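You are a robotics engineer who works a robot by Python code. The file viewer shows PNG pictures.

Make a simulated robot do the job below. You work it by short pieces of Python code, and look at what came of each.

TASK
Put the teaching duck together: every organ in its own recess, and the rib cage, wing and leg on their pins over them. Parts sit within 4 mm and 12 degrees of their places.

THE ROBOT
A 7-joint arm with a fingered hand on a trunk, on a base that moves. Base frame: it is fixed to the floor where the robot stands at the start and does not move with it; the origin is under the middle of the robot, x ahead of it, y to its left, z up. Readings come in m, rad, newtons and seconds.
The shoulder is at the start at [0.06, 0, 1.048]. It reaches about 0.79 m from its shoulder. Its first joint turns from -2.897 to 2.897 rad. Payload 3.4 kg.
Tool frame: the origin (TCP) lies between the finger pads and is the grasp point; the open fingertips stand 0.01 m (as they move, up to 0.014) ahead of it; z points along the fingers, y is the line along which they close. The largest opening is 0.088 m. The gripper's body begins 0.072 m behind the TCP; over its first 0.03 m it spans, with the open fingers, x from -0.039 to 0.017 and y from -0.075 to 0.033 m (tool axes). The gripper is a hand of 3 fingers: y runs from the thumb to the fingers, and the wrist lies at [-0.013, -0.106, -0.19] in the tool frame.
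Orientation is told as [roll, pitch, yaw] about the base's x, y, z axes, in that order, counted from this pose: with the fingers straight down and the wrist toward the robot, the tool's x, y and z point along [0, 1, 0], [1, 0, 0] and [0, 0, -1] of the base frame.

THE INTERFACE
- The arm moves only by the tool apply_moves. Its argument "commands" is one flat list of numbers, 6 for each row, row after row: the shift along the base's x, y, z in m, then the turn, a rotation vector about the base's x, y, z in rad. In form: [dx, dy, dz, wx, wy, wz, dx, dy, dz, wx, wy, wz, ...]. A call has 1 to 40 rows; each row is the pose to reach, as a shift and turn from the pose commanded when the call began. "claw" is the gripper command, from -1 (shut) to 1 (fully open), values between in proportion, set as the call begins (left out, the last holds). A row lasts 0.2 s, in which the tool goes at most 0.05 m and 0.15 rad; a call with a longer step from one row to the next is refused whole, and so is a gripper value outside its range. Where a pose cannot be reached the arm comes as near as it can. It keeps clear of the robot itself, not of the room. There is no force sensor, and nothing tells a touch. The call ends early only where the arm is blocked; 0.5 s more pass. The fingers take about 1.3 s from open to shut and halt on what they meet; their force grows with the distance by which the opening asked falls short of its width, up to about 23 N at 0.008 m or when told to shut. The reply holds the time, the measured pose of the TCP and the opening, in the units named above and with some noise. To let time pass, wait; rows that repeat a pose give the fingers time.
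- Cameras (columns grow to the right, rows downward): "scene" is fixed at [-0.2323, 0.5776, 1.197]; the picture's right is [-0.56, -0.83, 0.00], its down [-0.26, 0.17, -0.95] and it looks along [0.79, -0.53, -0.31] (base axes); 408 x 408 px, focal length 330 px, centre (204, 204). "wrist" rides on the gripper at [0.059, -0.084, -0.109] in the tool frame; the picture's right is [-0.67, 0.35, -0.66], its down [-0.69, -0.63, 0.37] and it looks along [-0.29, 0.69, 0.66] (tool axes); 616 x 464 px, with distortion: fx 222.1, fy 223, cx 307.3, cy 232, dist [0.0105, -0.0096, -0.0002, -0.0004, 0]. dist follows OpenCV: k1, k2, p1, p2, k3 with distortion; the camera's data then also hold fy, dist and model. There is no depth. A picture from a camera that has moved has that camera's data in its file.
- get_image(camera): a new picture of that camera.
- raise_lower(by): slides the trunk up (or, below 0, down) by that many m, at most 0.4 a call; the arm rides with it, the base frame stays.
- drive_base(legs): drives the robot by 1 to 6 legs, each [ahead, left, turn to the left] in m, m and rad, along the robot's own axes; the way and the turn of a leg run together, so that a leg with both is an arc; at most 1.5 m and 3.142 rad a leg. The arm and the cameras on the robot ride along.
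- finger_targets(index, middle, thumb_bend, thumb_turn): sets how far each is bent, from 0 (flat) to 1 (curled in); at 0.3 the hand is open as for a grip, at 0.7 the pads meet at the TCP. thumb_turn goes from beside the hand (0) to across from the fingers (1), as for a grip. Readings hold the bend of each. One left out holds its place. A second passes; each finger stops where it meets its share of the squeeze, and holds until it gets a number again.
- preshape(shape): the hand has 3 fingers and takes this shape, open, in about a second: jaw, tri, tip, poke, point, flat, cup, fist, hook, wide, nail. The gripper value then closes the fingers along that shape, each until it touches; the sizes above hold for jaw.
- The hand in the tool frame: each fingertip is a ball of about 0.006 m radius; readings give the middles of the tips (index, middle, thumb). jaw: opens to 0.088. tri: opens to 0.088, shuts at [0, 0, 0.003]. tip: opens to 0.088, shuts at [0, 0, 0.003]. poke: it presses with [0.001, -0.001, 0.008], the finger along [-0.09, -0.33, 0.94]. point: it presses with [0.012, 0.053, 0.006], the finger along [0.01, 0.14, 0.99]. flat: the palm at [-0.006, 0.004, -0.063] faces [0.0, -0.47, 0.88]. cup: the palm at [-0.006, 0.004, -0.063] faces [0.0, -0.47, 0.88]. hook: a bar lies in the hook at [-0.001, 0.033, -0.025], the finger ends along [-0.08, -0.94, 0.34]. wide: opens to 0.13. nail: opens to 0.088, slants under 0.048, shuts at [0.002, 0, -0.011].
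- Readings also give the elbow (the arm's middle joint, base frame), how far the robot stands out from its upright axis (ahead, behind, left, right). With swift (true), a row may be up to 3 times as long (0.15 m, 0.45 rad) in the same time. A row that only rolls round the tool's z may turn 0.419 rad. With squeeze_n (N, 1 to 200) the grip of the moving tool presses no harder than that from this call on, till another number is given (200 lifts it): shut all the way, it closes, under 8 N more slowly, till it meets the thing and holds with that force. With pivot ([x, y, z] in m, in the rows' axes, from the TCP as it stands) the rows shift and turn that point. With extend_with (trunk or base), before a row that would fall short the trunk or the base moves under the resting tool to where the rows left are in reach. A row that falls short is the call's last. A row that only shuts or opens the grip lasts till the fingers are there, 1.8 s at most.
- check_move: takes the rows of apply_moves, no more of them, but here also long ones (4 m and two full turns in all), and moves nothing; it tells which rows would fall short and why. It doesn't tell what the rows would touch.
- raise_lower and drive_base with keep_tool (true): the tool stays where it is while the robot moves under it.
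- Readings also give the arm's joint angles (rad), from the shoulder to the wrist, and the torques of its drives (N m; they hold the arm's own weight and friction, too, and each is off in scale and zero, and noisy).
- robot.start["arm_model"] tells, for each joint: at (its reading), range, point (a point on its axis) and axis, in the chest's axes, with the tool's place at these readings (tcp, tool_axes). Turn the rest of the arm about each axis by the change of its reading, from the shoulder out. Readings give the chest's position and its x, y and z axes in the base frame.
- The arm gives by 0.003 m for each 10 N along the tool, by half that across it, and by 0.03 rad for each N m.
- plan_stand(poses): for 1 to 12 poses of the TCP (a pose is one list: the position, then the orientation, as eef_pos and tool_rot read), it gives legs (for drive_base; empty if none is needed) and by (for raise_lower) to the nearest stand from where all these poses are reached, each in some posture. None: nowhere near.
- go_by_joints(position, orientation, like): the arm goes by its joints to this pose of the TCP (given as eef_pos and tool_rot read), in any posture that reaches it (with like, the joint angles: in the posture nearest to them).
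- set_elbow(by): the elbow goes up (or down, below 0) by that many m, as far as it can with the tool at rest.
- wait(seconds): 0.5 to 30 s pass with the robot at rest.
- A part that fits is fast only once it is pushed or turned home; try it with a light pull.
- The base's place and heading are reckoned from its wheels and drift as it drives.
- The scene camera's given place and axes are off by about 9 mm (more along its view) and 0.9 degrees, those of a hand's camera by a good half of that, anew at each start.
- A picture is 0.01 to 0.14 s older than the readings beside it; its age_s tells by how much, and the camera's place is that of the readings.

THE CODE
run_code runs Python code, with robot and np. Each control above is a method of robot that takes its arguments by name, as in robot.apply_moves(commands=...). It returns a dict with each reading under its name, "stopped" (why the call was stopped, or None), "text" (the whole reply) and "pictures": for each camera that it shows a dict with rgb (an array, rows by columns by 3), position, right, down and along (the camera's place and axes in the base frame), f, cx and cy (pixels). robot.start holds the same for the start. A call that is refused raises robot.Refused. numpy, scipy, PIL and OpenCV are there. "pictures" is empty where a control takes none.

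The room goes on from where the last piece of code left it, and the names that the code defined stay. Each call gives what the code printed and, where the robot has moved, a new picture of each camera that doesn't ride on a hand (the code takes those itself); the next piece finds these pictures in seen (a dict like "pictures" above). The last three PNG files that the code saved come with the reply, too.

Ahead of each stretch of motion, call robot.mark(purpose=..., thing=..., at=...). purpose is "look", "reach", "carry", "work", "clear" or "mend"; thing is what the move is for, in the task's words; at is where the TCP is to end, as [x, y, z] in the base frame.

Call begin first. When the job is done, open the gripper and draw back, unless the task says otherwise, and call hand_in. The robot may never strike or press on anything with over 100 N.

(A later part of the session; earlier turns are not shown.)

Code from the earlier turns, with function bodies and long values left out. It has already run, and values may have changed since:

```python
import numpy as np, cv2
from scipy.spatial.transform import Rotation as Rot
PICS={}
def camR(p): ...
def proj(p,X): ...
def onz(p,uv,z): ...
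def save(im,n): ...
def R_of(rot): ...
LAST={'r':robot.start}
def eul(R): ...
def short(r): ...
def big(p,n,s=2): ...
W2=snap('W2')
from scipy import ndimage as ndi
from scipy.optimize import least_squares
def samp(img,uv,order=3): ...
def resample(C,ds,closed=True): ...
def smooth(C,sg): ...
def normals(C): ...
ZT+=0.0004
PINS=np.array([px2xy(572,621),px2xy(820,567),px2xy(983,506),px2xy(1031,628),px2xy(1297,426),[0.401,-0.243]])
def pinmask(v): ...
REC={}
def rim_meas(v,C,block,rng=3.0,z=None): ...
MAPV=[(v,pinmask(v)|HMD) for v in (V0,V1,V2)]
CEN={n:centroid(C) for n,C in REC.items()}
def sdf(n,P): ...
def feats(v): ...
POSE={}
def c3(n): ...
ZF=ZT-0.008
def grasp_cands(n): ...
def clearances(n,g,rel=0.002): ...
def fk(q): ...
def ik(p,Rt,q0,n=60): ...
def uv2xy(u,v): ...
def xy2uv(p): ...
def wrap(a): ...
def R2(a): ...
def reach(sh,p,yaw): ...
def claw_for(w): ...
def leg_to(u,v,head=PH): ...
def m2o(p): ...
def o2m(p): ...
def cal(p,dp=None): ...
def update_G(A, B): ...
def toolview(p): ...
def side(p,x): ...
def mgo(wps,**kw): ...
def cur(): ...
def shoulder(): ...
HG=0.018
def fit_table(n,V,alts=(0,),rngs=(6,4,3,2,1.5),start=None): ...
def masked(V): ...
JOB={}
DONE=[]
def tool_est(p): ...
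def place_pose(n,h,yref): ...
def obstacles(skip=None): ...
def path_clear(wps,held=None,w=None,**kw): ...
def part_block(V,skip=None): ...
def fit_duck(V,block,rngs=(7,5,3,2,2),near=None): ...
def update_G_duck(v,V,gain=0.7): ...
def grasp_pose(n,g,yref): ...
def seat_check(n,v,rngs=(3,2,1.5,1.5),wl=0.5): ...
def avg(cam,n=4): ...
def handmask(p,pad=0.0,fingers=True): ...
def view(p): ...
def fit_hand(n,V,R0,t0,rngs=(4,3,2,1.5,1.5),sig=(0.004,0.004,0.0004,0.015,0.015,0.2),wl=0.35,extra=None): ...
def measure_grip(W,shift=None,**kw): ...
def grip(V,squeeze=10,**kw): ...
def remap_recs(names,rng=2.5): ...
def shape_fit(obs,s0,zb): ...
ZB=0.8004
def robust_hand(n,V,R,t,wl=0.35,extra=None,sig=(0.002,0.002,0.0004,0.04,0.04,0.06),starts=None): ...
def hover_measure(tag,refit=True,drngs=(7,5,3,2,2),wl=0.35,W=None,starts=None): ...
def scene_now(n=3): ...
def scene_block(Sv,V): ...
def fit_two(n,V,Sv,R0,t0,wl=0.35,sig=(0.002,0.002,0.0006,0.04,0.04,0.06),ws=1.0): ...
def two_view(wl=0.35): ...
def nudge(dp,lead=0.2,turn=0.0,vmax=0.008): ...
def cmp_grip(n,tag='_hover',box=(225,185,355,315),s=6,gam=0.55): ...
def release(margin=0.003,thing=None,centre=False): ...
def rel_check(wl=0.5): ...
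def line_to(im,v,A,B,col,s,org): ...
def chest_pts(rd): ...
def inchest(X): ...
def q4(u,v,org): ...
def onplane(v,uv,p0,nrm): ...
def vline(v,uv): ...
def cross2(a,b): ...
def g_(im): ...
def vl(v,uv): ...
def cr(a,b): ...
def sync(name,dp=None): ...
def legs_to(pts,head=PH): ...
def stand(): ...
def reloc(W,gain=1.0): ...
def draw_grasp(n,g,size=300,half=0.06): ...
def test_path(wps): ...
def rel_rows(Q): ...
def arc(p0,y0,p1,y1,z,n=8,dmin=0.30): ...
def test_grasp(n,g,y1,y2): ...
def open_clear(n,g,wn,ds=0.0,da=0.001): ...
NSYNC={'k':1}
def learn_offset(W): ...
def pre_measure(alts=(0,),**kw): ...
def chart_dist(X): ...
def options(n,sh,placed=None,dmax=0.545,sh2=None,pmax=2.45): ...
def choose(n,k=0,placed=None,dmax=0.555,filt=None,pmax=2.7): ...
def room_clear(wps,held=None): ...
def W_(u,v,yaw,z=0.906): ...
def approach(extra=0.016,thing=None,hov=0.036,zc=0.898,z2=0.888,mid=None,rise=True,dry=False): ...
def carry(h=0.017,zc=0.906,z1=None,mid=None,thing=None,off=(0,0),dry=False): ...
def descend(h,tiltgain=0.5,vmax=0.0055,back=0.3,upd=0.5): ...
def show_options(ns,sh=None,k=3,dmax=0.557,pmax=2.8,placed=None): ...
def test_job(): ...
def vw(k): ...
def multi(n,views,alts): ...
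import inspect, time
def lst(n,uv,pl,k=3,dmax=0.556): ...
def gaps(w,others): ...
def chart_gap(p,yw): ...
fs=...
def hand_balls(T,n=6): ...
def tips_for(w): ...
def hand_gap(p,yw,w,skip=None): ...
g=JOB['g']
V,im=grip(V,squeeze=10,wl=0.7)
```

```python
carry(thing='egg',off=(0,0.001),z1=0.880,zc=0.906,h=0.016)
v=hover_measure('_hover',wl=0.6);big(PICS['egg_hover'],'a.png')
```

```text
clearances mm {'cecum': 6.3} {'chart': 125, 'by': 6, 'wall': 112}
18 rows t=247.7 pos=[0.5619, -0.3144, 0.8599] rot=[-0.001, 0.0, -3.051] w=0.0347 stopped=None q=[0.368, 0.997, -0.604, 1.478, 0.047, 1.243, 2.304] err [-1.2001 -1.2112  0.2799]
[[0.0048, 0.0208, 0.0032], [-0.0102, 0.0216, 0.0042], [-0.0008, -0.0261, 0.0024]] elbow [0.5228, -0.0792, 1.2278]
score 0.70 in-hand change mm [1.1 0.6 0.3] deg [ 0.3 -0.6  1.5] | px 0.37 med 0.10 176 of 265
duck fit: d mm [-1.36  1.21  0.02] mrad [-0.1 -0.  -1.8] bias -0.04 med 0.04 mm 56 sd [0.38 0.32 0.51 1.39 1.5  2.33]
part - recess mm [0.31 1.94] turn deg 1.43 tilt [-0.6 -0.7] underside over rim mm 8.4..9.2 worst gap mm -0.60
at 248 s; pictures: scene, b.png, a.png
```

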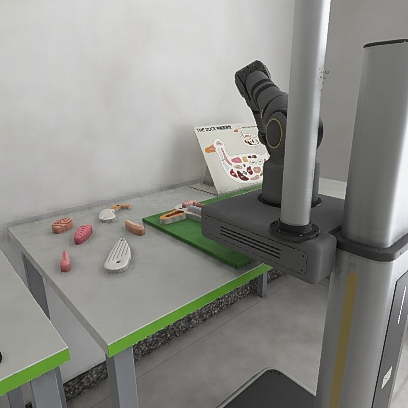

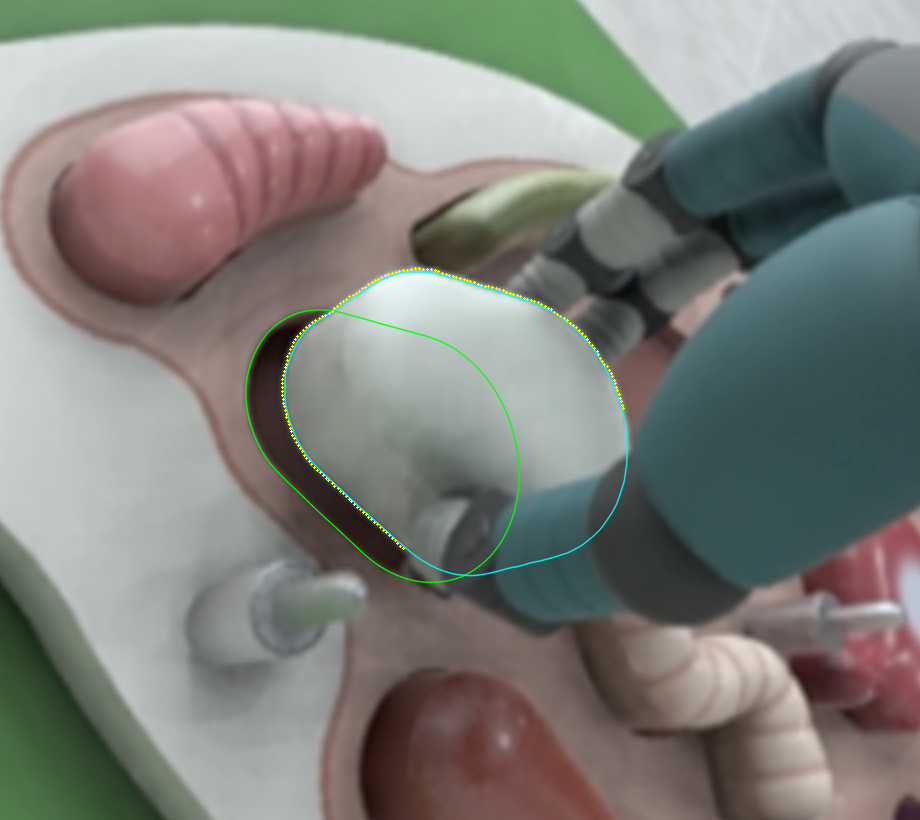

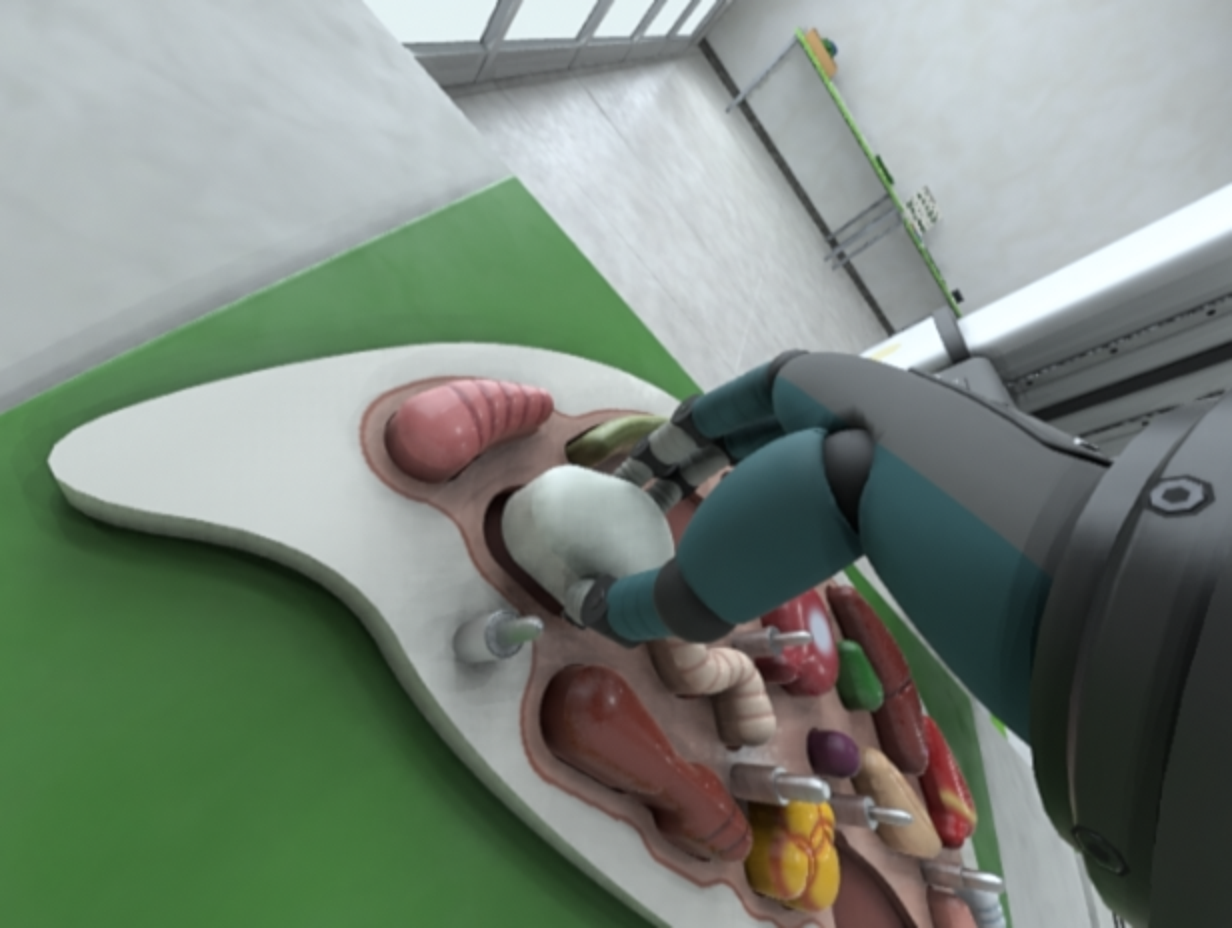

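```python
descend(0.0096,back=0.2,upd=0.4)
v=hover_measure('_low',wl=0.6,drngs=(4,3,2,2),starts=[(0,0),(0.001,0),(0,0.02),(0,-0.02)])
```

```text
G [0.0068 0.0025 0.0007] -0.0127
shift mm [-0.29 -1.64 -6.98] turn deg [-0.34  0.32 -1.43] dev [-0.8  0.4  0. ]
3 rows t=248.6 pos=[0.563, -0.3161, 0.8532] rot=[0.005, -0.006, -3.076] w=0.0348 stopped=None q=[0.379, 1.026, -0.6, 1.454, 0.061, 1.248, 2.323] err [ 0.2061 -1.2759  0.5576]
[[0.0048, 0.0208, 0.0032], [-0.0102, 0.0216, 0.0042], [-0.0008, -0.0261, 0.0024]]
score 0.76 in-hand change mm [ 0.3 -0.1  0.2] deg [ 0.6 -1.1 -0.4] | px 0.33 med 0.13 176 of 265
duck fit: d mm [ 0.25 -0.08 -0.01] mrad [-0. -0.  0.] bias -0.00 med 0.07 mm 25 sd [1.19 2.34 0.58 1.47 1.5  4.67]
part - recess mm [ 0.81 -1.56] turn deg -0.32 tilt [-1.5 -0.8] underside over rim mm 1.8..3.1 worst gap mm -0.46
at 249 s; pictures: scene, b.png
```

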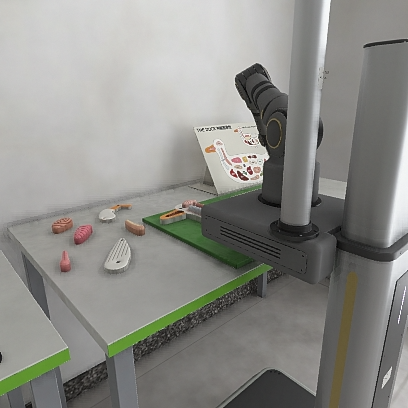

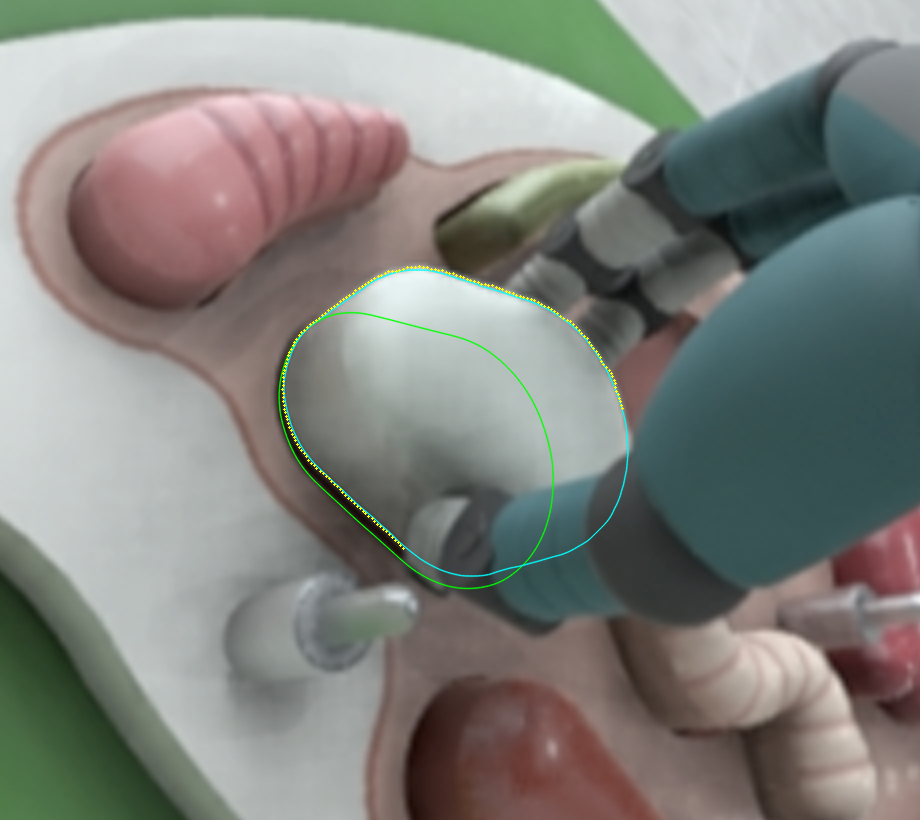

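```python
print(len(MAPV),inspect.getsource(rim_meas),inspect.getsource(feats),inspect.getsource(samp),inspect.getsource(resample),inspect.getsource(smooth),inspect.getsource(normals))
x0,x1,y0,y1=0.36,0.76,-0.46,0.20;res=0.0004
xs=np.arange(x1,x0,-res);ys=np.arange(y1,y0,-res);Xg,Yg=np.meshgrid(xs,ys,indexing='ij');PG=np.stack([Xg,Yg,np.full_like(Xg,ZT)],-1)
acc=np.zeros(Xg.shape+(3,));ws=np.zeros(Xg.shape)
for v_,bl_ in MAPV[:-1]:
    uv=proj(v_,PG).astype(np.float32);D=PG-v_['position'];dist=np.linalg.norm(D,axis=2);fw=(D@np.array(v_['along']))/dist
    ok=(uv[...,0]>2)&(uv[...,0]<613)&(uv[...,1]>2)&(uv[...,1]<461)&(fw>0.45)
    b=cv2.remap(cv2.dilate(bl_,np.ones((5,5),np.uint8)),uv[...,0],uv[...,1],cv2.INTER_NEAREST)==0
    w=(ok&b)*((-D[...,2]/dist)/dist**2/fw**3)**2
    acc+=cv2.remap(v_['rgb'],uv[...,0],uv[...,1],cv2.INTER_CUBIC)*w[...,None];ws+=w
MOS=(acc/np.maximum(ws,1e-9)[...,None]);save(MOS.astype(np.uint8),'a.png');print(MOS.shape)
```

```text
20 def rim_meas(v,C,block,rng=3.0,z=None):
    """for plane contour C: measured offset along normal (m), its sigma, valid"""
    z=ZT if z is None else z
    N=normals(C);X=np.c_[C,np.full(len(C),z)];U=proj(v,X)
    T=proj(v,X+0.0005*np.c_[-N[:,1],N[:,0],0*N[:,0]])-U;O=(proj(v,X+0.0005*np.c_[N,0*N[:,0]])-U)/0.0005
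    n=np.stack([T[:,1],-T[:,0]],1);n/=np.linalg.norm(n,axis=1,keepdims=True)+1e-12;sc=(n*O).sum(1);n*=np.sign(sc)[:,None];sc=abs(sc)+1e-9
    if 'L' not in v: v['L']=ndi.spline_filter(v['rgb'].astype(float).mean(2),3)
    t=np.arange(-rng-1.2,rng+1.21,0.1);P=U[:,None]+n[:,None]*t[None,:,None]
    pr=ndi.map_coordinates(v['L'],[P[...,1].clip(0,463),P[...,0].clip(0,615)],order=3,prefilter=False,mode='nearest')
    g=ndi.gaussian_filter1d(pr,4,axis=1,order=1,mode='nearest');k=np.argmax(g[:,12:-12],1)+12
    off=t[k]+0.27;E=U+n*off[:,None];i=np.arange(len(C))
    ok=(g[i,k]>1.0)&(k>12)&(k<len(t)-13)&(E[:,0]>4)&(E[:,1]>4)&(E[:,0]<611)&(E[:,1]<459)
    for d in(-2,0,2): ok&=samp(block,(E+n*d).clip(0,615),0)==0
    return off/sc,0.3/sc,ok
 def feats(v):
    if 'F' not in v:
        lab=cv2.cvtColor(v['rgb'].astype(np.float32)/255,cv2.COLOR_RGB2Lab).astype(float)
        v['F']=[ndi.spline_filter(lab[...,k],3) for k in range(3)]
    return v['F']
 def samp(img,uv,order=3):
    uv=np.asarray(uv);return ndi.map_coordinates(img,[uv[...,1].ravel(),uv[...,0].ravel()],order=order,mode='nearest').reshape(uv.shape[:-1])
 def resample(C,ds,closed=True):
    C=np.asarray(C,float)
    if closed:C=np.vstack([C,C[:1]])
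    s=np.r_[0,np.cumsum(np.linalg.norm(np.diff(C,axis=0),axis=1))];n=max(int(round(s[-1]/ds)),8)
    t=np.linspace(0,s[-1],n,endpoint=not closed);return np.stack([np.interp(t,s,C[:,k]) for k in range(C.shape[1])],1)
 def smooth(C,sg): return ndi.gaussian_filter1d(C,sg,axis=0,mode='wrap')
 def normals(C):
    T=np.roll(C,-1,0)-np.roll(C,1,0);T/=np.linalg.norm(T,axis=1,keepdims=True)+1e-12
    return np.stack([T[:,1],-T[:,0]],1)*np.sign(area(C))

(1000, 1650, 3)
at 249 s; pictures: a.png
```

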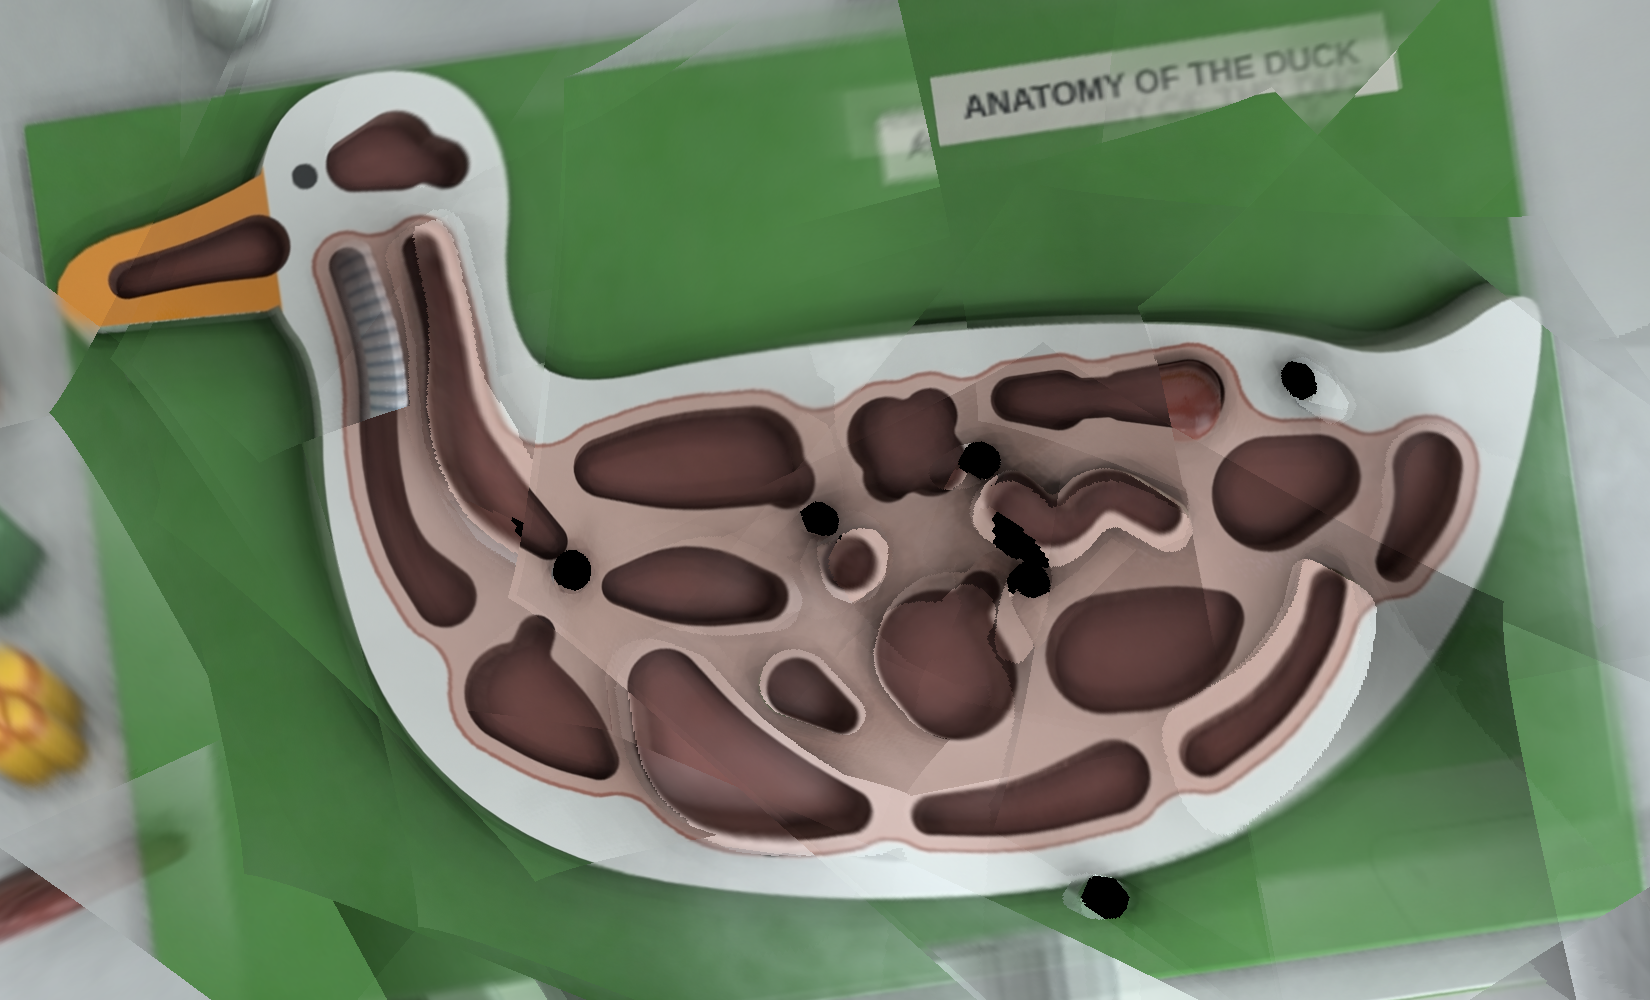

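```python
def solid_mask(v,C,z0,z1,m=None,n=7):
    m=np.zeros((464,616),np.uint8) if m is None else m;al=np.array(v['along'])
    for z in np.linspace(z0,z1,n):
        X=np.c_[C,np.full(len(C),z)];D=X-v['position'];f=(D@al)/np.linalg.norm(D,axis=1)>0.42
        if f.sum()>3: cv2.fillPoly(m,[proj(v,X[f]).round().astype(np.int32)],255)
    return m
COVERS={}   # placed covers: name -> (outline in the map, z0, z1)
def part_block(V,skip=None,done=None):
    m=np.zeros((464,616),np.uint8)
    for k in (DONE if done is None else done):
        if k in REC and k!=skip: solid_mask(V,REC[k],ZT,ZF+0.024,m,n=12)
    for k,(C,z0,z1) in COVERS.items():
        if k!=skip: solid_mask(V,C,z0,z1,m,n=8)
    return cv2.dilate(m,np.ones((3,3),np.uint8))|pinmask(V)|V['hm']
def line_meas(v,C,block,rng=3.0):
    q=dict(v);q['L']=v.setdefault('LG',ndi.spline_filter(v['rgb'][...,1].astype(float),3)) if 'LG' not in v else v['LG']
    off,sg,ok=rim_meas(q,C,block,rng);X=np.c_[C,np.full(len(C),ZT)];D=X-v['position'];ok&=(D@np.array(v['along']))/np.linalg.norm(D,axis=1)>0.45
    return off,sg,ok
red=(MOS[...,0]-MOS[...,1])/(MOS.sum(2)+1);m=((red>0.02)&(MOS[...,2]/(MOS.sum(2)+1)>0.22)|(ws<=0)).astype(np.uint8)
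m[:, :300]=0;m[:205]=0;m[862:]=0;m[340:412,1262:1360]=0
m=cv2.morphologyEx(m,cv2.MORPH_OPEN,np.ones((3,3),np.uint8));m=cv2.morphologyEx(m,cv2.MORPH_CLOSE,cv2.getStructuringElement(cv2.MORPH_ELLIPSE,(15,15)))
c=max(cv2.findContours(m,cv2.RETR_EXTERNAL,cv2.CHAIN_APPROX_NONE)[0],key=cv2.contourArea)[:,0]
PB=resample(smooth(np.c_[x1-c[:,1]*res,y1-c[:,0]*res],4),0.001)
order=[k for k in DONE];MV=[]
for v_,bl_ in MAPV[:-1]:
    nm=[k for k,p in PICS.items() if p['rgb'] is v_['rgb']];nm=nm[0] if nm else None
    o=nm.split('_')[0] if nm else None;dn=order[:order.index(o)] if o in order else (order if o=='egg' else [])
    MV.append((nm,v_,bl_|part_block(v_,done=dn)))
print([m_[0] for m_ in MV])
for rng in (3,2,2):
    num=np.zeros(len(PB));den=np.zeros(len(PB));R_=[]
    for nm,v_,b_ in MV:
        off,sg,ok=line_meas(v_,PB,b_,rng);ok&=sg<0.0005;w=ok/(sg**2+0.0001**2);R_.append((off,w))
    A=np.array([r[0] for r in R_]);Wt=np.array([r[1] for r in R_]);A=np.where(Wt>0,A,0);mu=(A*Wt).sum(0)/(Wt.sum(0)+1e-9)
    for _ in range(3): W2=Wt/(1+((A-mu)/0.0003)**2);mu=(A*W2).sum(0)/(W2.sum(0)+1e-9)
    PBN=(Wt>0).sum(0);PB=smooth(PB+normals(PB)*mu[:,None],0.8);print(rng,'rms shift',np.std(mu)*1000,'spread',np.median(abs(A-mu)[Wt>0])*1000,(PBN>=1).mean())
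PBOK=ndi.minimum_filter1d((W2.sum(0)>1/0.0004**2).astype(int),5,mode='wrap')>0
im=MOS.astype(np.uint8).copy()
for p_,o in zip(PB,PBOK): cv2.circle(im,(int(round((y1-p_[1])/res)),int(round((x1-p_[0])/res))),1,(0,0,255) if o else (255,255,0),-1)
save(im,'a.png')
```

```text
Traceback (most recent call last):
  File "code132", line 28, in <module>
    MV.append((nm,v_,bl_|part_block(v_,done=dn)))
                         ~~~~~~~~~~^^^^^^^^^^^^
  File "code132", line 14, in part_block
    return cv2.dilate(m,np.ones((3,3),np.uint8))|pinmask(V)|V['hm']
                                                            ~^^^^^^
KeyError: 'hm'
at 249 s; pictures: none, as the robot has not moved
```

```python
def part_block(V,skip=None,done=None):
    m=np.zeros((464,616),np.uint8)
    for k in (DONE if done is None else done):
        if k in REC and k!=skip: solid_mask(V,REC[k],ZT,ZF+0.024,m,n=12)
    for k,(C,z0,z1) in COVERS.items():
        if k!=skip: solid_mask(V,C,z0,z1,m,n=8)
    m=cv2.dilate(m,np.ones((3,3),np.uint8))|pinmask(V)
    return m|V['hm'] if 'hm' in V else m
order=[k for k in DONE];MV=[]
for v_,bl_ in MAPV[:-1]:
    nm=[k for k,p in PICS.items() if p['rgb'] is v_['rgb']];nm=nm[0] if nm else None
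    o=nm.split('_')[0] if nm else None;dn=order[:order.index(o)] if o in order else (order if o=='egg' else [])
    MV.append((nm,v_,bl_|part_block(v_,done=dn)))
print([m_[0] for m_ in MV])
for rng in (3,2,2):
    R_=[]
    for nm,v_,b_ in MV:
        off,sg,ok=line_meas(v_,PB,b_,rng);ok&=sg<0.0005;w=ok/(sg**2+0.0001**2);R_.append((off,w))
    A=np.array([r[0] for r in R_]);Wt=np.array([r[1] for r in R_]);A=np.where(Wt>0,A,0);mu=(A*Wt).sum(0)/(Wt.sum(0)+1e-9)
    for _ in range(3): W2=Wt/(1+((A-mu)/0.0003)**2);mu=(A*W2).sum(0)/(W2.sum(0)+1e-9)
    PBN=(Wt>0).sum(0);PB=smooth(PB+normals(PB)*mu[:,None],0.8);print(rng,'rms shift',np.std(mu)*1000,'spread',np.median(abs(A-mu)[Wt>0])*1000,(PBN>=1).mean())
PBOK=ndi.minimum_filter1d((W2.sum(0)>1/0.0004**2).astype(int),5,mode='wrap')>0
im=MOS.astype(np.uint8).copy()
for p_,o in zip(PB,PBOK): cv2.circle(im,(int(round((y1-p_[1])/res)),int(round((x1-p_[0])/res))),1,(0,0,255) if o else (255,255,0),-1)
save(im,'a.png')
```

```text
['W0', 'W1', 'W2', 'spleen_hover', 'spleen_seat', 'esoph_hover', 'esoph_seat', 'liver_hover', 'drive2', 'oviduct_hover', 'stomach_hover', 'gizzard_hover', 'ovary_hover', 'heart_hover', 'kidney_hover', 'trachea_hover', 'brain_hover', 'cloaca_hover', 'cloaca_low']
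3 rms shift 0.28837034972357983 spread 0.10572267527922963 1.0
2 rms shift 0.043721057161570764 spread 0.10360417443436751 1.0
2 rms shift 0.03392306815523877 spread 0.10382523068125431 1.0
at 249 s; pictures: a.png
```

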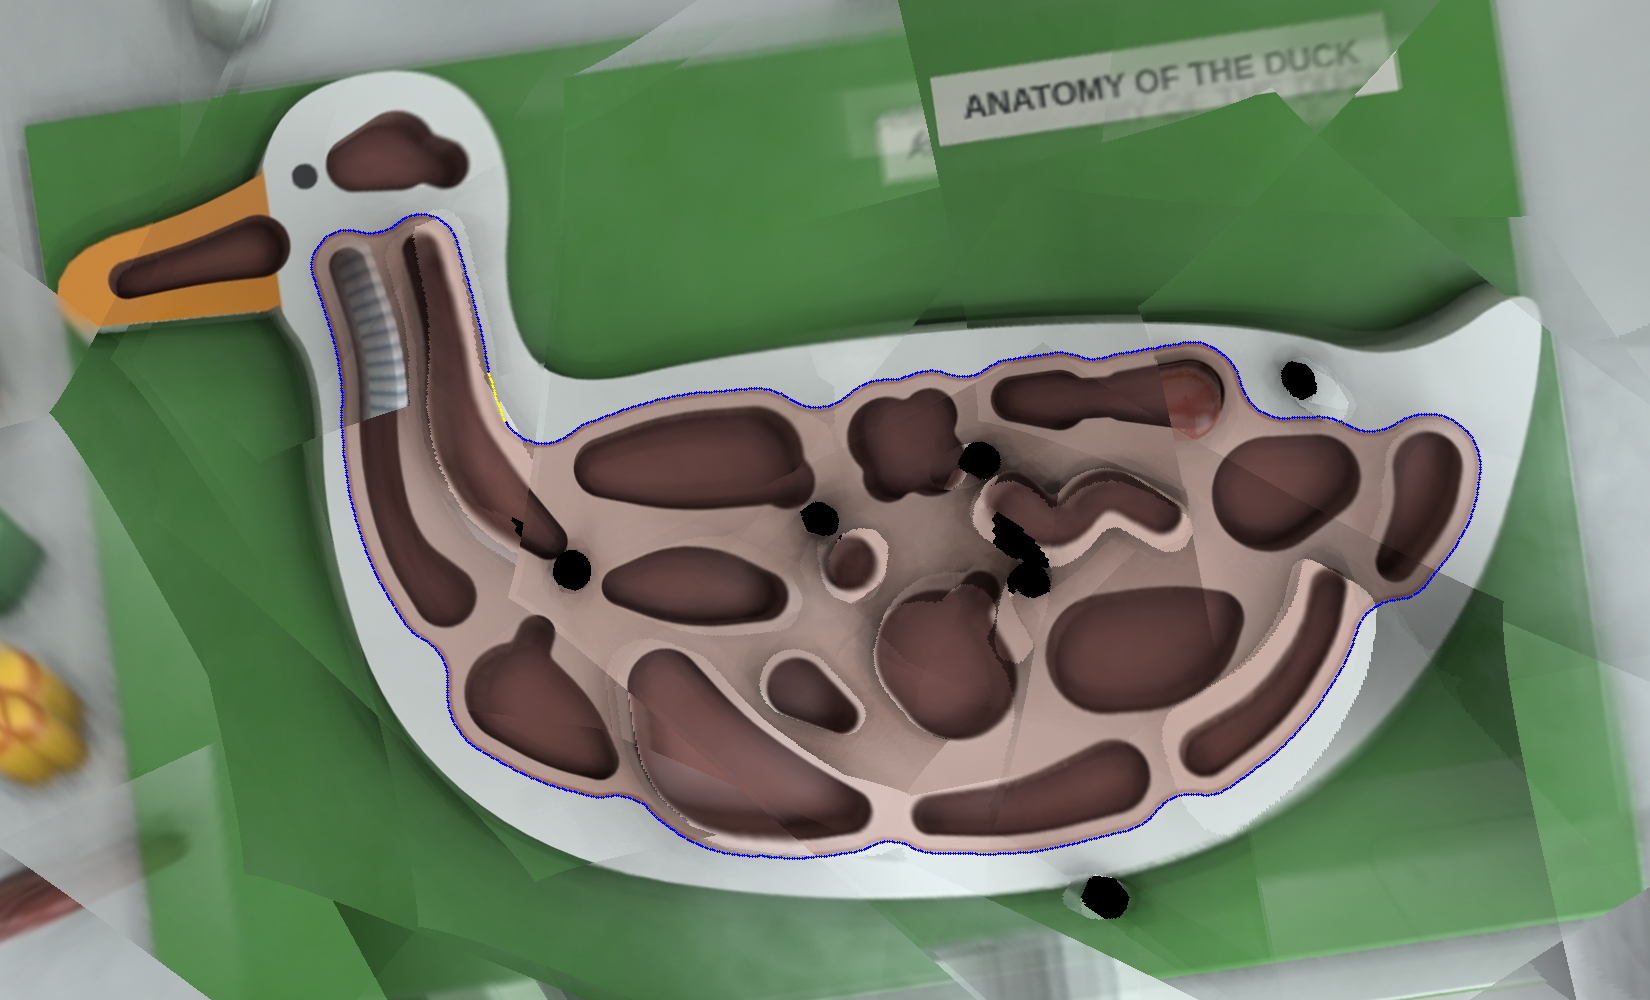

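```python
def fit_duck(V,block,rngs=(7,5,3,2,2),near=None,done=None,verbose=True):
    """correct the camera's pose in the map by the rims of the free recesses and the painted border"""
    d=np.zeros(6);pv=V['T'][0];V0_=V;done=DONE if done is None else done
    def VV(d):
        Rd=Rot.from_rotvec(d[3:6]).as_matrix();q=dict(V0_);q['position']=Rd@(V0_['position']-pv)+pv+d[:3];q['right'],q['down'],q['along']=(Rd@camR(V0_)).T;q['T']=(pv+d[:3],Rd@V0_['T'][1]);return q
    if 'L' not in V: V['L']=ndi.spline_filter(V['rgb'].astype(float).mean(2),3)
    if 'LG' not in V: V['LG']=ndi.spline_filter(V['rgb'][...,1].astype(float),3)
    for rng in rngs:
        v=VV(d);XS=[];NS=[];ES=[];WS=[];KS=[]
        for k,C in list(REC.items())+[('border',PB)]:
            if k in done: continue
            X=np.c_[C,np.full(len(C),ZT)];D=X-v['position'];fr=(D@np.array(v['along']))/np.linalg.norm(D,axis=1)>0.45
            if fr.sum()<4: continue
            with np.errstate(all='ignore'):
                if k=='border': off,sg,ok=line_meas(v,C,block,rng);ok&=PBOK&(sg<0.0007)
                else: off,sg,ok=rim_meas(v,C,block,rng)
            N=normals(C);ok&=fr&(np.arange(len(C))%2==0)
            if not ok.any(): continue
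            XS.append(X[ok]);NS.append(N[ok]);ES.append(proj(v,(X+np.c_[N*off[:,None],0*off])[ok]).reshape(-1,2));WS.append(1/np.hypot(sg[ok],0.00025));KS.append(np.full(ok.sum(),k=='border'))
        if sum(len(x) for x in XS)<10: print('too few rim points');V['d']=np.zeros(6);return V,None,None
        X,N,E,Wt,K=np.vstack(XS),np.vstack(NS),np.vstack(ES),np.concatenate(WS),np.concatenate(KS)
        def f(z):
            r=(((onz(VV(z),E,ZT)-X)[:,:2]*N).sum(1)+np.where(K,z[7],z[6]))*Wt;r=np.sign(r)*np.sqrt(np.log1p(r*r))*0.5
            return np.r_[r,z[:6]/np.array([0.004,0.004,0.0006,0.0015,0.0015,0.005]),z[6]/0.0003,z[7]/0.00015]
        s=least_squares(f,np.r_[d,0,0],x_scale=[0.001]*3+[0.005]*3+[0.001]*2);d=s.x[:6]
    v=VV(d);e=((onz(v,E,ZT)-X)[:,:2]*N).sum(1);sd=np.sqrt(np.diag(np.linalg.inv(s.jac.T@s.jac)))
    if verbose: print('duck fit: d mm',(d[:3]*1000).round(2),'mrad',(d[3:]*1000).round(1),'bias %.2f %.2f med %.2f mm'%(s.x[6]*1000,s.x[7]*1000,np.median(abs(e))*1000),(~K).sum(),K.sum(),'sd',(sd[:6]*1000).round(2))
    v['d']=d;v['sd']=sd;v['nfit']=len(X);return v,X,E
v=hover_measure('_low',refit=False,W=PICS['egg_low'],wl=0.6,drngs=(5,3,2,2))
```

```text
duck fit: d mm [-0.13  0.91 -0.31] mrad [-0.6 -0.2  0.5] bias -0.10 -0.02 med 0.08 mm 35 138 sd [0.2  0.16 0.23 1.19 1.46 1.11]
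part - recess mm [ 0.43 -0.58] turn deg -0.30 tilt [-1.5 -0.8] underside over rim mm 1.5..2.8 worst gap mm 0.59
at 249 s; pictures: b.png
```

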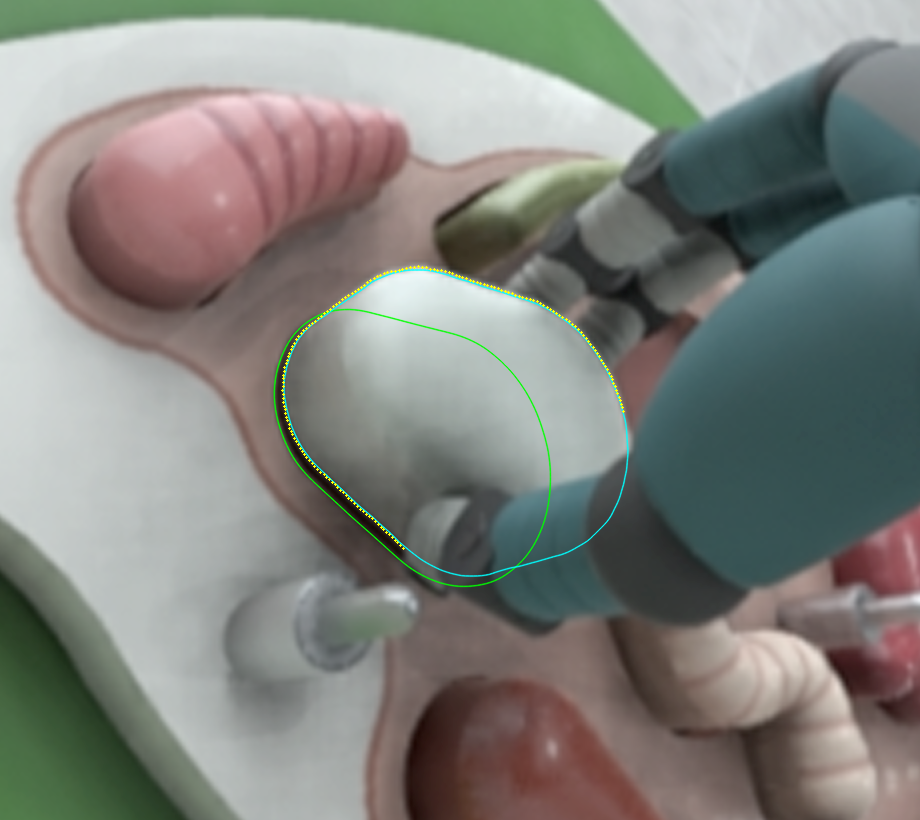

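```python
descend(0.0003,tiltgain=0.0,back=0.0,upd=0.4)
v=hover_measure('_seat',refit=False,wl=0.6,drngs=(4,3,2,2))
```

```text
G [0.0069 0.0022 0.0008] -0.0129
shift mm [-0.45  0.56 -9.16] turn deg [-0.   0.   0.3] dev [ 0.1 -0.7  0. ]
3 rows t=249.7 pos=[0.5622, -0.3154, 0.8442] rot=[0.005, -0.006, -3.067] w=0.0348 stopped=None q=[0.379, 1.045, -0.595, 1.454, 0.065, 1.23, 2.325] err [-0.1541 -1.1394  0.7128]
[[0.0048, 0.0208, 0.0032], [-0.0102, 0.0226, 0.0027], [-0.0001, -0.0271, 0.0023]]
duck fit: d mm [-0.09 -0.14 -0.08] mrad [-0.7 -0.3  0.3] bias -0.12 -0.01 med 0.08 mm 30 131 sd [0.2  0.16 0.22 1.2  1.45 1.14]
part - recess mm [0.48 0.45] turn deg 0.21 tilt [-1.5 -0.8] underside over rim mm -7.3..-6.0 worst gap mm 0.67
at 250 s; pictures: scene, b.png
```

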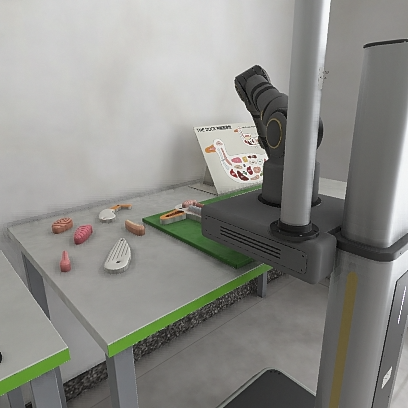

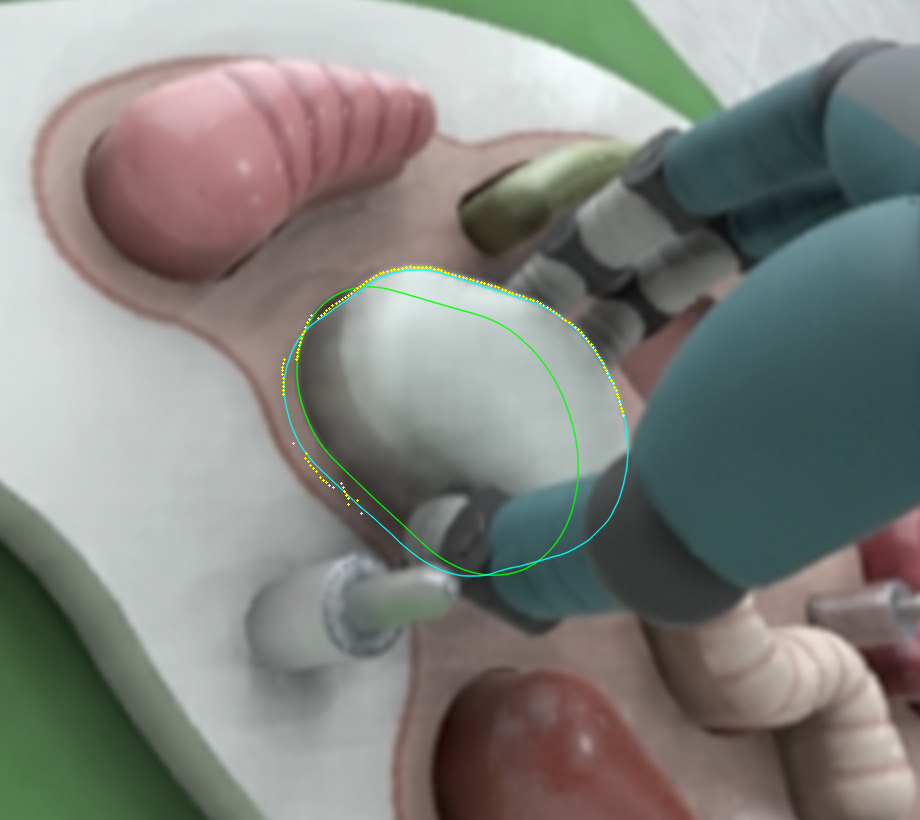

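```python
pt,Rt=JOB['v']['T'];yw=eul(Rt)[2]
for w,s in ((0.047,-0.0025),(0.047,-0.002),(0.049,-0.001),(0.052,0)):
    T=tips_for(w)+[0,s,0];print(w,s,gaps(T,['cecum']),hand_gap(pt+Rt[:,1]*s,yw,w))
```

```text
0.047 -0.0025 {'egg': array([2.7, 2.7, 1.2]), 'cecum': array([ 4. , 16.6, 32. ]), 'pin': array([64. , 66.8,  9.2])} {'pin': 5.6, 'cecum': 1.5}
0.047 -0.002 {'egg': array([3.2, 3.1, 0.7]), 'cecum': array([ 3.7, 16.4, 32. ]), 'pin': array([64.5, 67.3,  9.6])} {'pin': 6.0, 'cecum': 1.3}
0.049 -0.001 {'egg': array([5.2, 5.1, 0.7]), 'cecum': array([ 2.7, 15.8, 32. ]), 'pin': array([66.5, 69.2,  9.6])} {'pin': 6.1, 'cecum': 0.7}
0.052 0 {'egg': array([7.6, 7.5, 1.2]), 'cecum': array([ 1.7, 15.1, 32. ]), 'pin': array([69. , 71.6,  9.2])} {'pin': 6.0, 'cecum': 0.1}
at 250 s; pictures: none, as the robot has not moved
```

```python
release(margin=0.0025,thing='egg',centre=True)
save(rel_check(0.6),'c.png')
for uv in [(-0.08,0.145),(-0.07,0.14),(-0.085,0.155)]:
    pl=list(DONE)
    for n in ['tongue','lung','intestine','pancreas']: lst(n,uv,pl,k=2);pl.append(n)
```

```text
4 rows t=251.6 pos=[0.5634, -0.3146, 0.8442] rot=[0.006, -0.005, -3.067] w=0.0472 stopped=None q=[0.38, 1.051, -0.593, 1.443, 0.066, 1.236, 2.327] err [-1.6473 -0.5308  0.7128]
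[[0.0048, 0.029, 0.0027], [-0.0094, 0.0299, 0.0036], [-0.0004, -0.0302, 0.0037]]
duck fit: d mm [ 0.11 -0.1   0.31] mrad [-0.7 -0.2  0.3] bias -0.13 0.03 med 0.09 mm 32 130 sd [0.2  0.16 0.22 1.19 1.46 1.15]
egg seat: mm [-0.3 -0.   0.4] deg [-0.6 -0.4  0. ] 54
(-0.08, 0.145) tongue cost 4.3 (2.1) al 0.35 w 0.016 yaws -1.68 0.35 wrist 0.534 0.303 clear 0.1662
(-0.08, 0.145) tongue cost 6.4 (2.8) al 1.88 w 0.069 yaws -0.15 1.88 wrist 0.390 0.451 clear 0.1609
(-0.08, 0.145) lung cost 1.5 (0.5) al 0.14 w 0.037 yaws 1.13 0.14 wrist 0.448 0.327 clear 0.0045
(-0.08, 0.145) lung cost 5.9 (4.2) al 6.21 w 0.038 yaws 0.92 -0.07 wrist 0.434 0.310 clear 0.0038
(-0.08, 0.145) intestine cost 2.7 (0.2) al 3.28 w 0.046 yaws 0.76 -3.00 wrist 0.535 0.500 clear 0.0048
(-0.08, 0.145) intestine cost 6.8 (3.4) al 3.07 w 0.047 yaws 0.55 -3.21 wrist 0.529 0.513 clear 0.0249
(-0.08, 0.145) pancreas cost 3.1 (1.4) al 0.35 w 0.023 yaws -1.24 0.35 wrist 0.412 0.417 clear 0.0136
(-0.08, 0.145) pancreas cost 4.6 (1.8) al 3.42 w 0.021 yaws 1.83 -2.86 wrist 0.441 0.418 clear 0.0131
(-0.07, 0.14) tongue cost 4.4 (2.1) al 0.35 w 0.016 yaws -1.68 0.35 wrist 0.531 0.292 clear 0.1662
(-0.07, 0.14) tongue cost 6.4 (2.8) al 1.88 w 0.069 yaws -0.15 1.88 wrist 0.388 0.440 clear 0.1609
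(-0.07, 0.14) lung cost 1.5 (0.5) al 0.14 w 0.037 yaws 1.13 0.14 wrist 0.440 0.317 clear 0.0045
(-0.07, 0.14) lung cost 5.9 (4.2) al 6.21 w 0.038 yaws 0.92 -0.07 wrist 0.426 0.300 clear 0.0038
(-0.07, 0.14) intestine cost 2.7 (0.2) al 3.28 w 0.046 yaws 0.76 -3.00 wrist 0.527 0.490 clear 0.0048
(-0.07, 0.14) intestine cost 6.8 (3.4) al 3.07 w 0.047 yaws 0.55 -3.21 wrist 0.521 0.504 clear 0.0249
(-0.07, 0.14) pancreas cost 3.1 (1.4) al 0.35 w 0.023 yaws -1.24 0.35 wrist 0.404 0.411 clear 0.0136
(-0.07, 0.14) pancreas cost 4.5 (1.8) al 3.42 w 0.021 yaws 1.83 -2.86 wrist 0.431 0.408 clear 0.0131
(-0.085, 0.155) tongue cost 4.3 (2.1) al 0.35 w 0.016 yaws -1.68 0.35 wrist 0.530 0.311 clear 0.1662
(-0.085, 0.155) tongue cost 6.2 (2.8) al 3.42 w 0.016 yaws 1.39 -2.86 wrist 0.373 0.495 clear 0.1633
(-0.085, 0.155) lung cost 1.5 (0.5) al 0.14 w 0.037 yaws 1.13 0.14 wrist 0.451 0.338 clear 0.0045
(-0.085, 0.155) lung cost 5.9 (4.2) al 6.21 w 0.038 yaws 0.92 -0.07 wrist 0.437 0.321 clear 0.0038
(-0.085, 0.155) intestine cost 2.7 (0.2) al 3.28 w 0.046 yaws 0.76 -3.00 wrist 0.537 0.511 clear 0.0048
(-0.085, 0.155) intestine cost 6.8 (3.4) al 3.07 w 0.047 yaws 0.55 -3.21 wrist 0.531 0.524 clear 0.0249
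(-0.085, 0.155) pancreas cost 3.1 (1.4) al 0.35 w 0.023 yaws -1.24 0.35 wrist 0.412 0.427 clear 0.0136
(-0.085, 0.155) pancreas cost 4.6 (1.8) al 3.42 w 0.021 yaws 1.83 -2.86 wrist 0.448 0.429 clear 0.0131
at 252 s; pictures: scene, c.png
```

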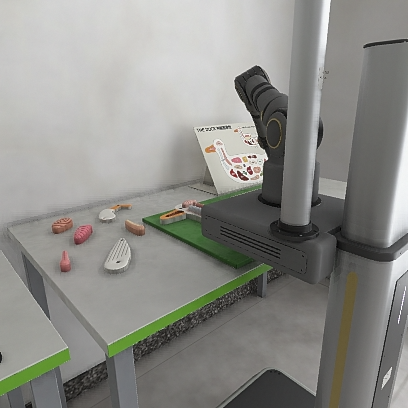

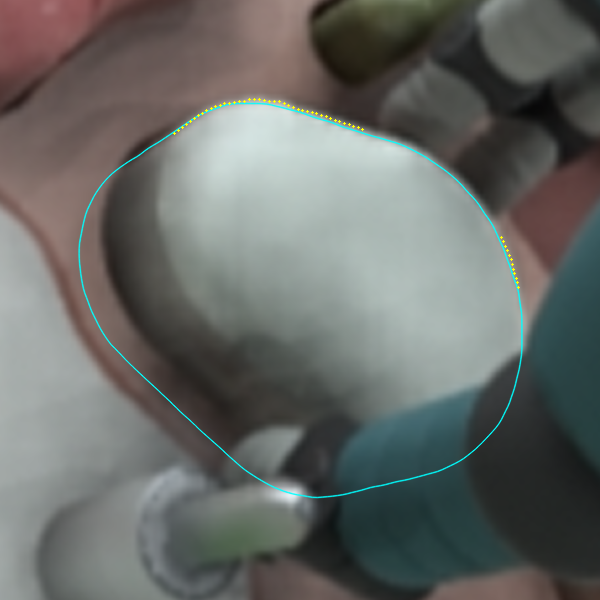

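```python
Sv=scene_now();im=cv2.resize(Sv['rgb'],None,fx=3,fy=3,interpolation=cv2.INTER_CUBIC);im=(255*(im/255.)**0.7).astype(np.uint8)
def dl(a,b,col):
    U=proj(Sv,np.linspace(a,b,40))
    for u in U:
        if abs(u).max()<2000: cv2.circle(im,tuple(((u+0.5)*3).round().astype(int).tolist()),1,col,-1)
T3=lambda u,v,z:np.r_[uv2xy(u,v),z]
dl(T3(0,0.48,ZB),T3(0,-0.5,ZB),(255,0,0));dl(T3(0,0.48,ZB),T3(0.7,0.48,ZB),(255,0,0))
for u,v in [(0.02,0.42),(0.02,0.46),(0.06,0.46)]: dl(T3(u,v,0.0),T3(u,v,0.77),(0,0,255))
su,sv=stand()[0]
for z,col in((0.25,(255,255,0)),(0.35,(0,255,255))):
    dl(T3(su+0.275,sv+0.275,z),T3(su+0.275,sv-0.275,z),col);dl(T3(su+0.275,sv+0.275,z),T3(su-0.275,sv+0.275,z),col)
save(im,'a.png');print(robot.start['text'] if 'text' in robot.start else robot.start.keys())
```

```text
time: 0.0
eef_pos: [0.2684, -0.2787, 1.1345]
tool_rot: [0.001, 0.002, 0.001]
width: 0.0874
shape: jaw
bend: [0.3, 0.3, 0.3, 0.97]
fingertips: [[0.0053, 0.0493, 0.0019], [-0.0088, 0.0503, 0.0028], [0.0002, -0.0502, 0.002]]
joint angles: [0.086, -0.281, -0.955, 1.778, 0.349, 1.211, -1.131]
joint torques: [0.2, -1.35, 1.13, -5.44, 0.38, -0.16, 0.0]
elbow: [0.0053, -0.0233, 1.3015]
trunk travel left (down, up): [-0.521, 0.069]
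robot x, y, heading: [-0.0012, -0.0015, 0.001]
stands out: [0.332, 0.245, 0.238, 0.338]
chest position: [-0.0002, 0.0006, 1.047]
chest axes: [[1.0, 0.0, 0.0008], [0.0, 1.0, -0.0001], [-0.0008, 0.0001, 1.0]]
at 252 s; pictures: a.png
```

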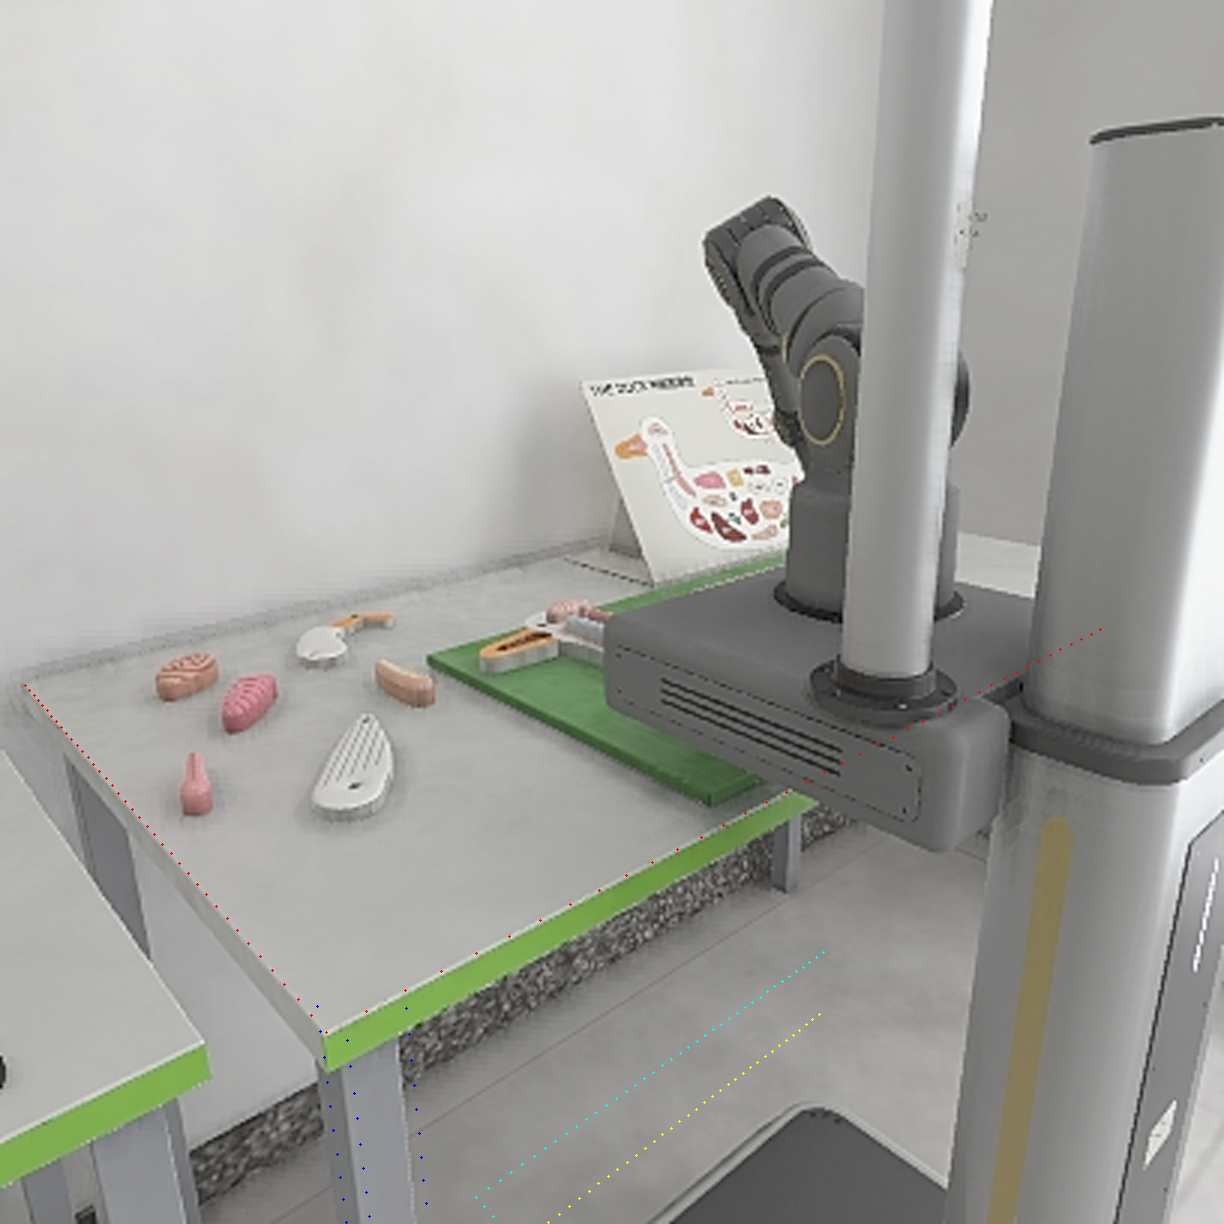

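```python
p0,e0=cur()
mgo([(p0+[0,0,0.070],e0)],vmax=0.03,vend=0.01)
robot.mark(purpose='reach',thing='tongue',at=m2o(np.r_[POSE['tongue'][:2],ZB+HG]).tolist())
r=robot.drive_base(legs=legs_to([(-0.078,0.142)]));LAST['r']=r;print(short(r),r['stopped'])
W=sync('drive5');NSYNC['k']=1;v=reloc(W);print(stand())
choose('tongue',filt=lambda o:abs(o[1]['al']-0.35)<0.2,pmax=2.8);test_job();save(draw_grasp('tongue',JOB['g'],500),'a.png')
approach(thing='tongue',rise=False,dry=True,zc=0.91,z2=0.885)
```

```text
4 rows t=252.8 pos=[0.5644, -0.3147, 0.9125] rot=[0.007, -0.006, -3.067] w=0.0472 stopped=None q=[0.354, 0.88, -0.625, 1.485, -0.007, 1.346, 2.304] err [-0.6473 -0.6308 -0.9872]
t=254.4 pos=[0.5392, -0.1742, 0.9128] rot=[0.007, -0.006, -3.067] w=0.0472 stopped=None q=[0.354, 0.881, -0.625, 1.482, -0.005, 1.349, 2.304] None
duck fit: d mm [ 0.96 -0.7   0.04] mrad [-1.2 -0.4 -0.1] bias -0.01 -0.01 med 0.09 mm 281 209 sd [0.12 0.17 0.14 1.12 1.09 0.54]
G [0.006  0.0029 0.0007] -0.0129
(array([-0.0777,  0.1412]), np.float64(0.1429), 1.1099)
tongue al 0.35 s 0.002 |c| 0.002 w 0.016 cost 2.1 dif -0.0005 yaws -1.68 0.35 wrist 0.54 0.30 clear 0.1662 [-0.02  0.06  0.19] {'pin': 0.1662}
every row is in reach
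clearances mm {} {'chart': 238, 'by': 6, 'wall': 277}
at 254 s; pictures: scene, c.png, a.png
```

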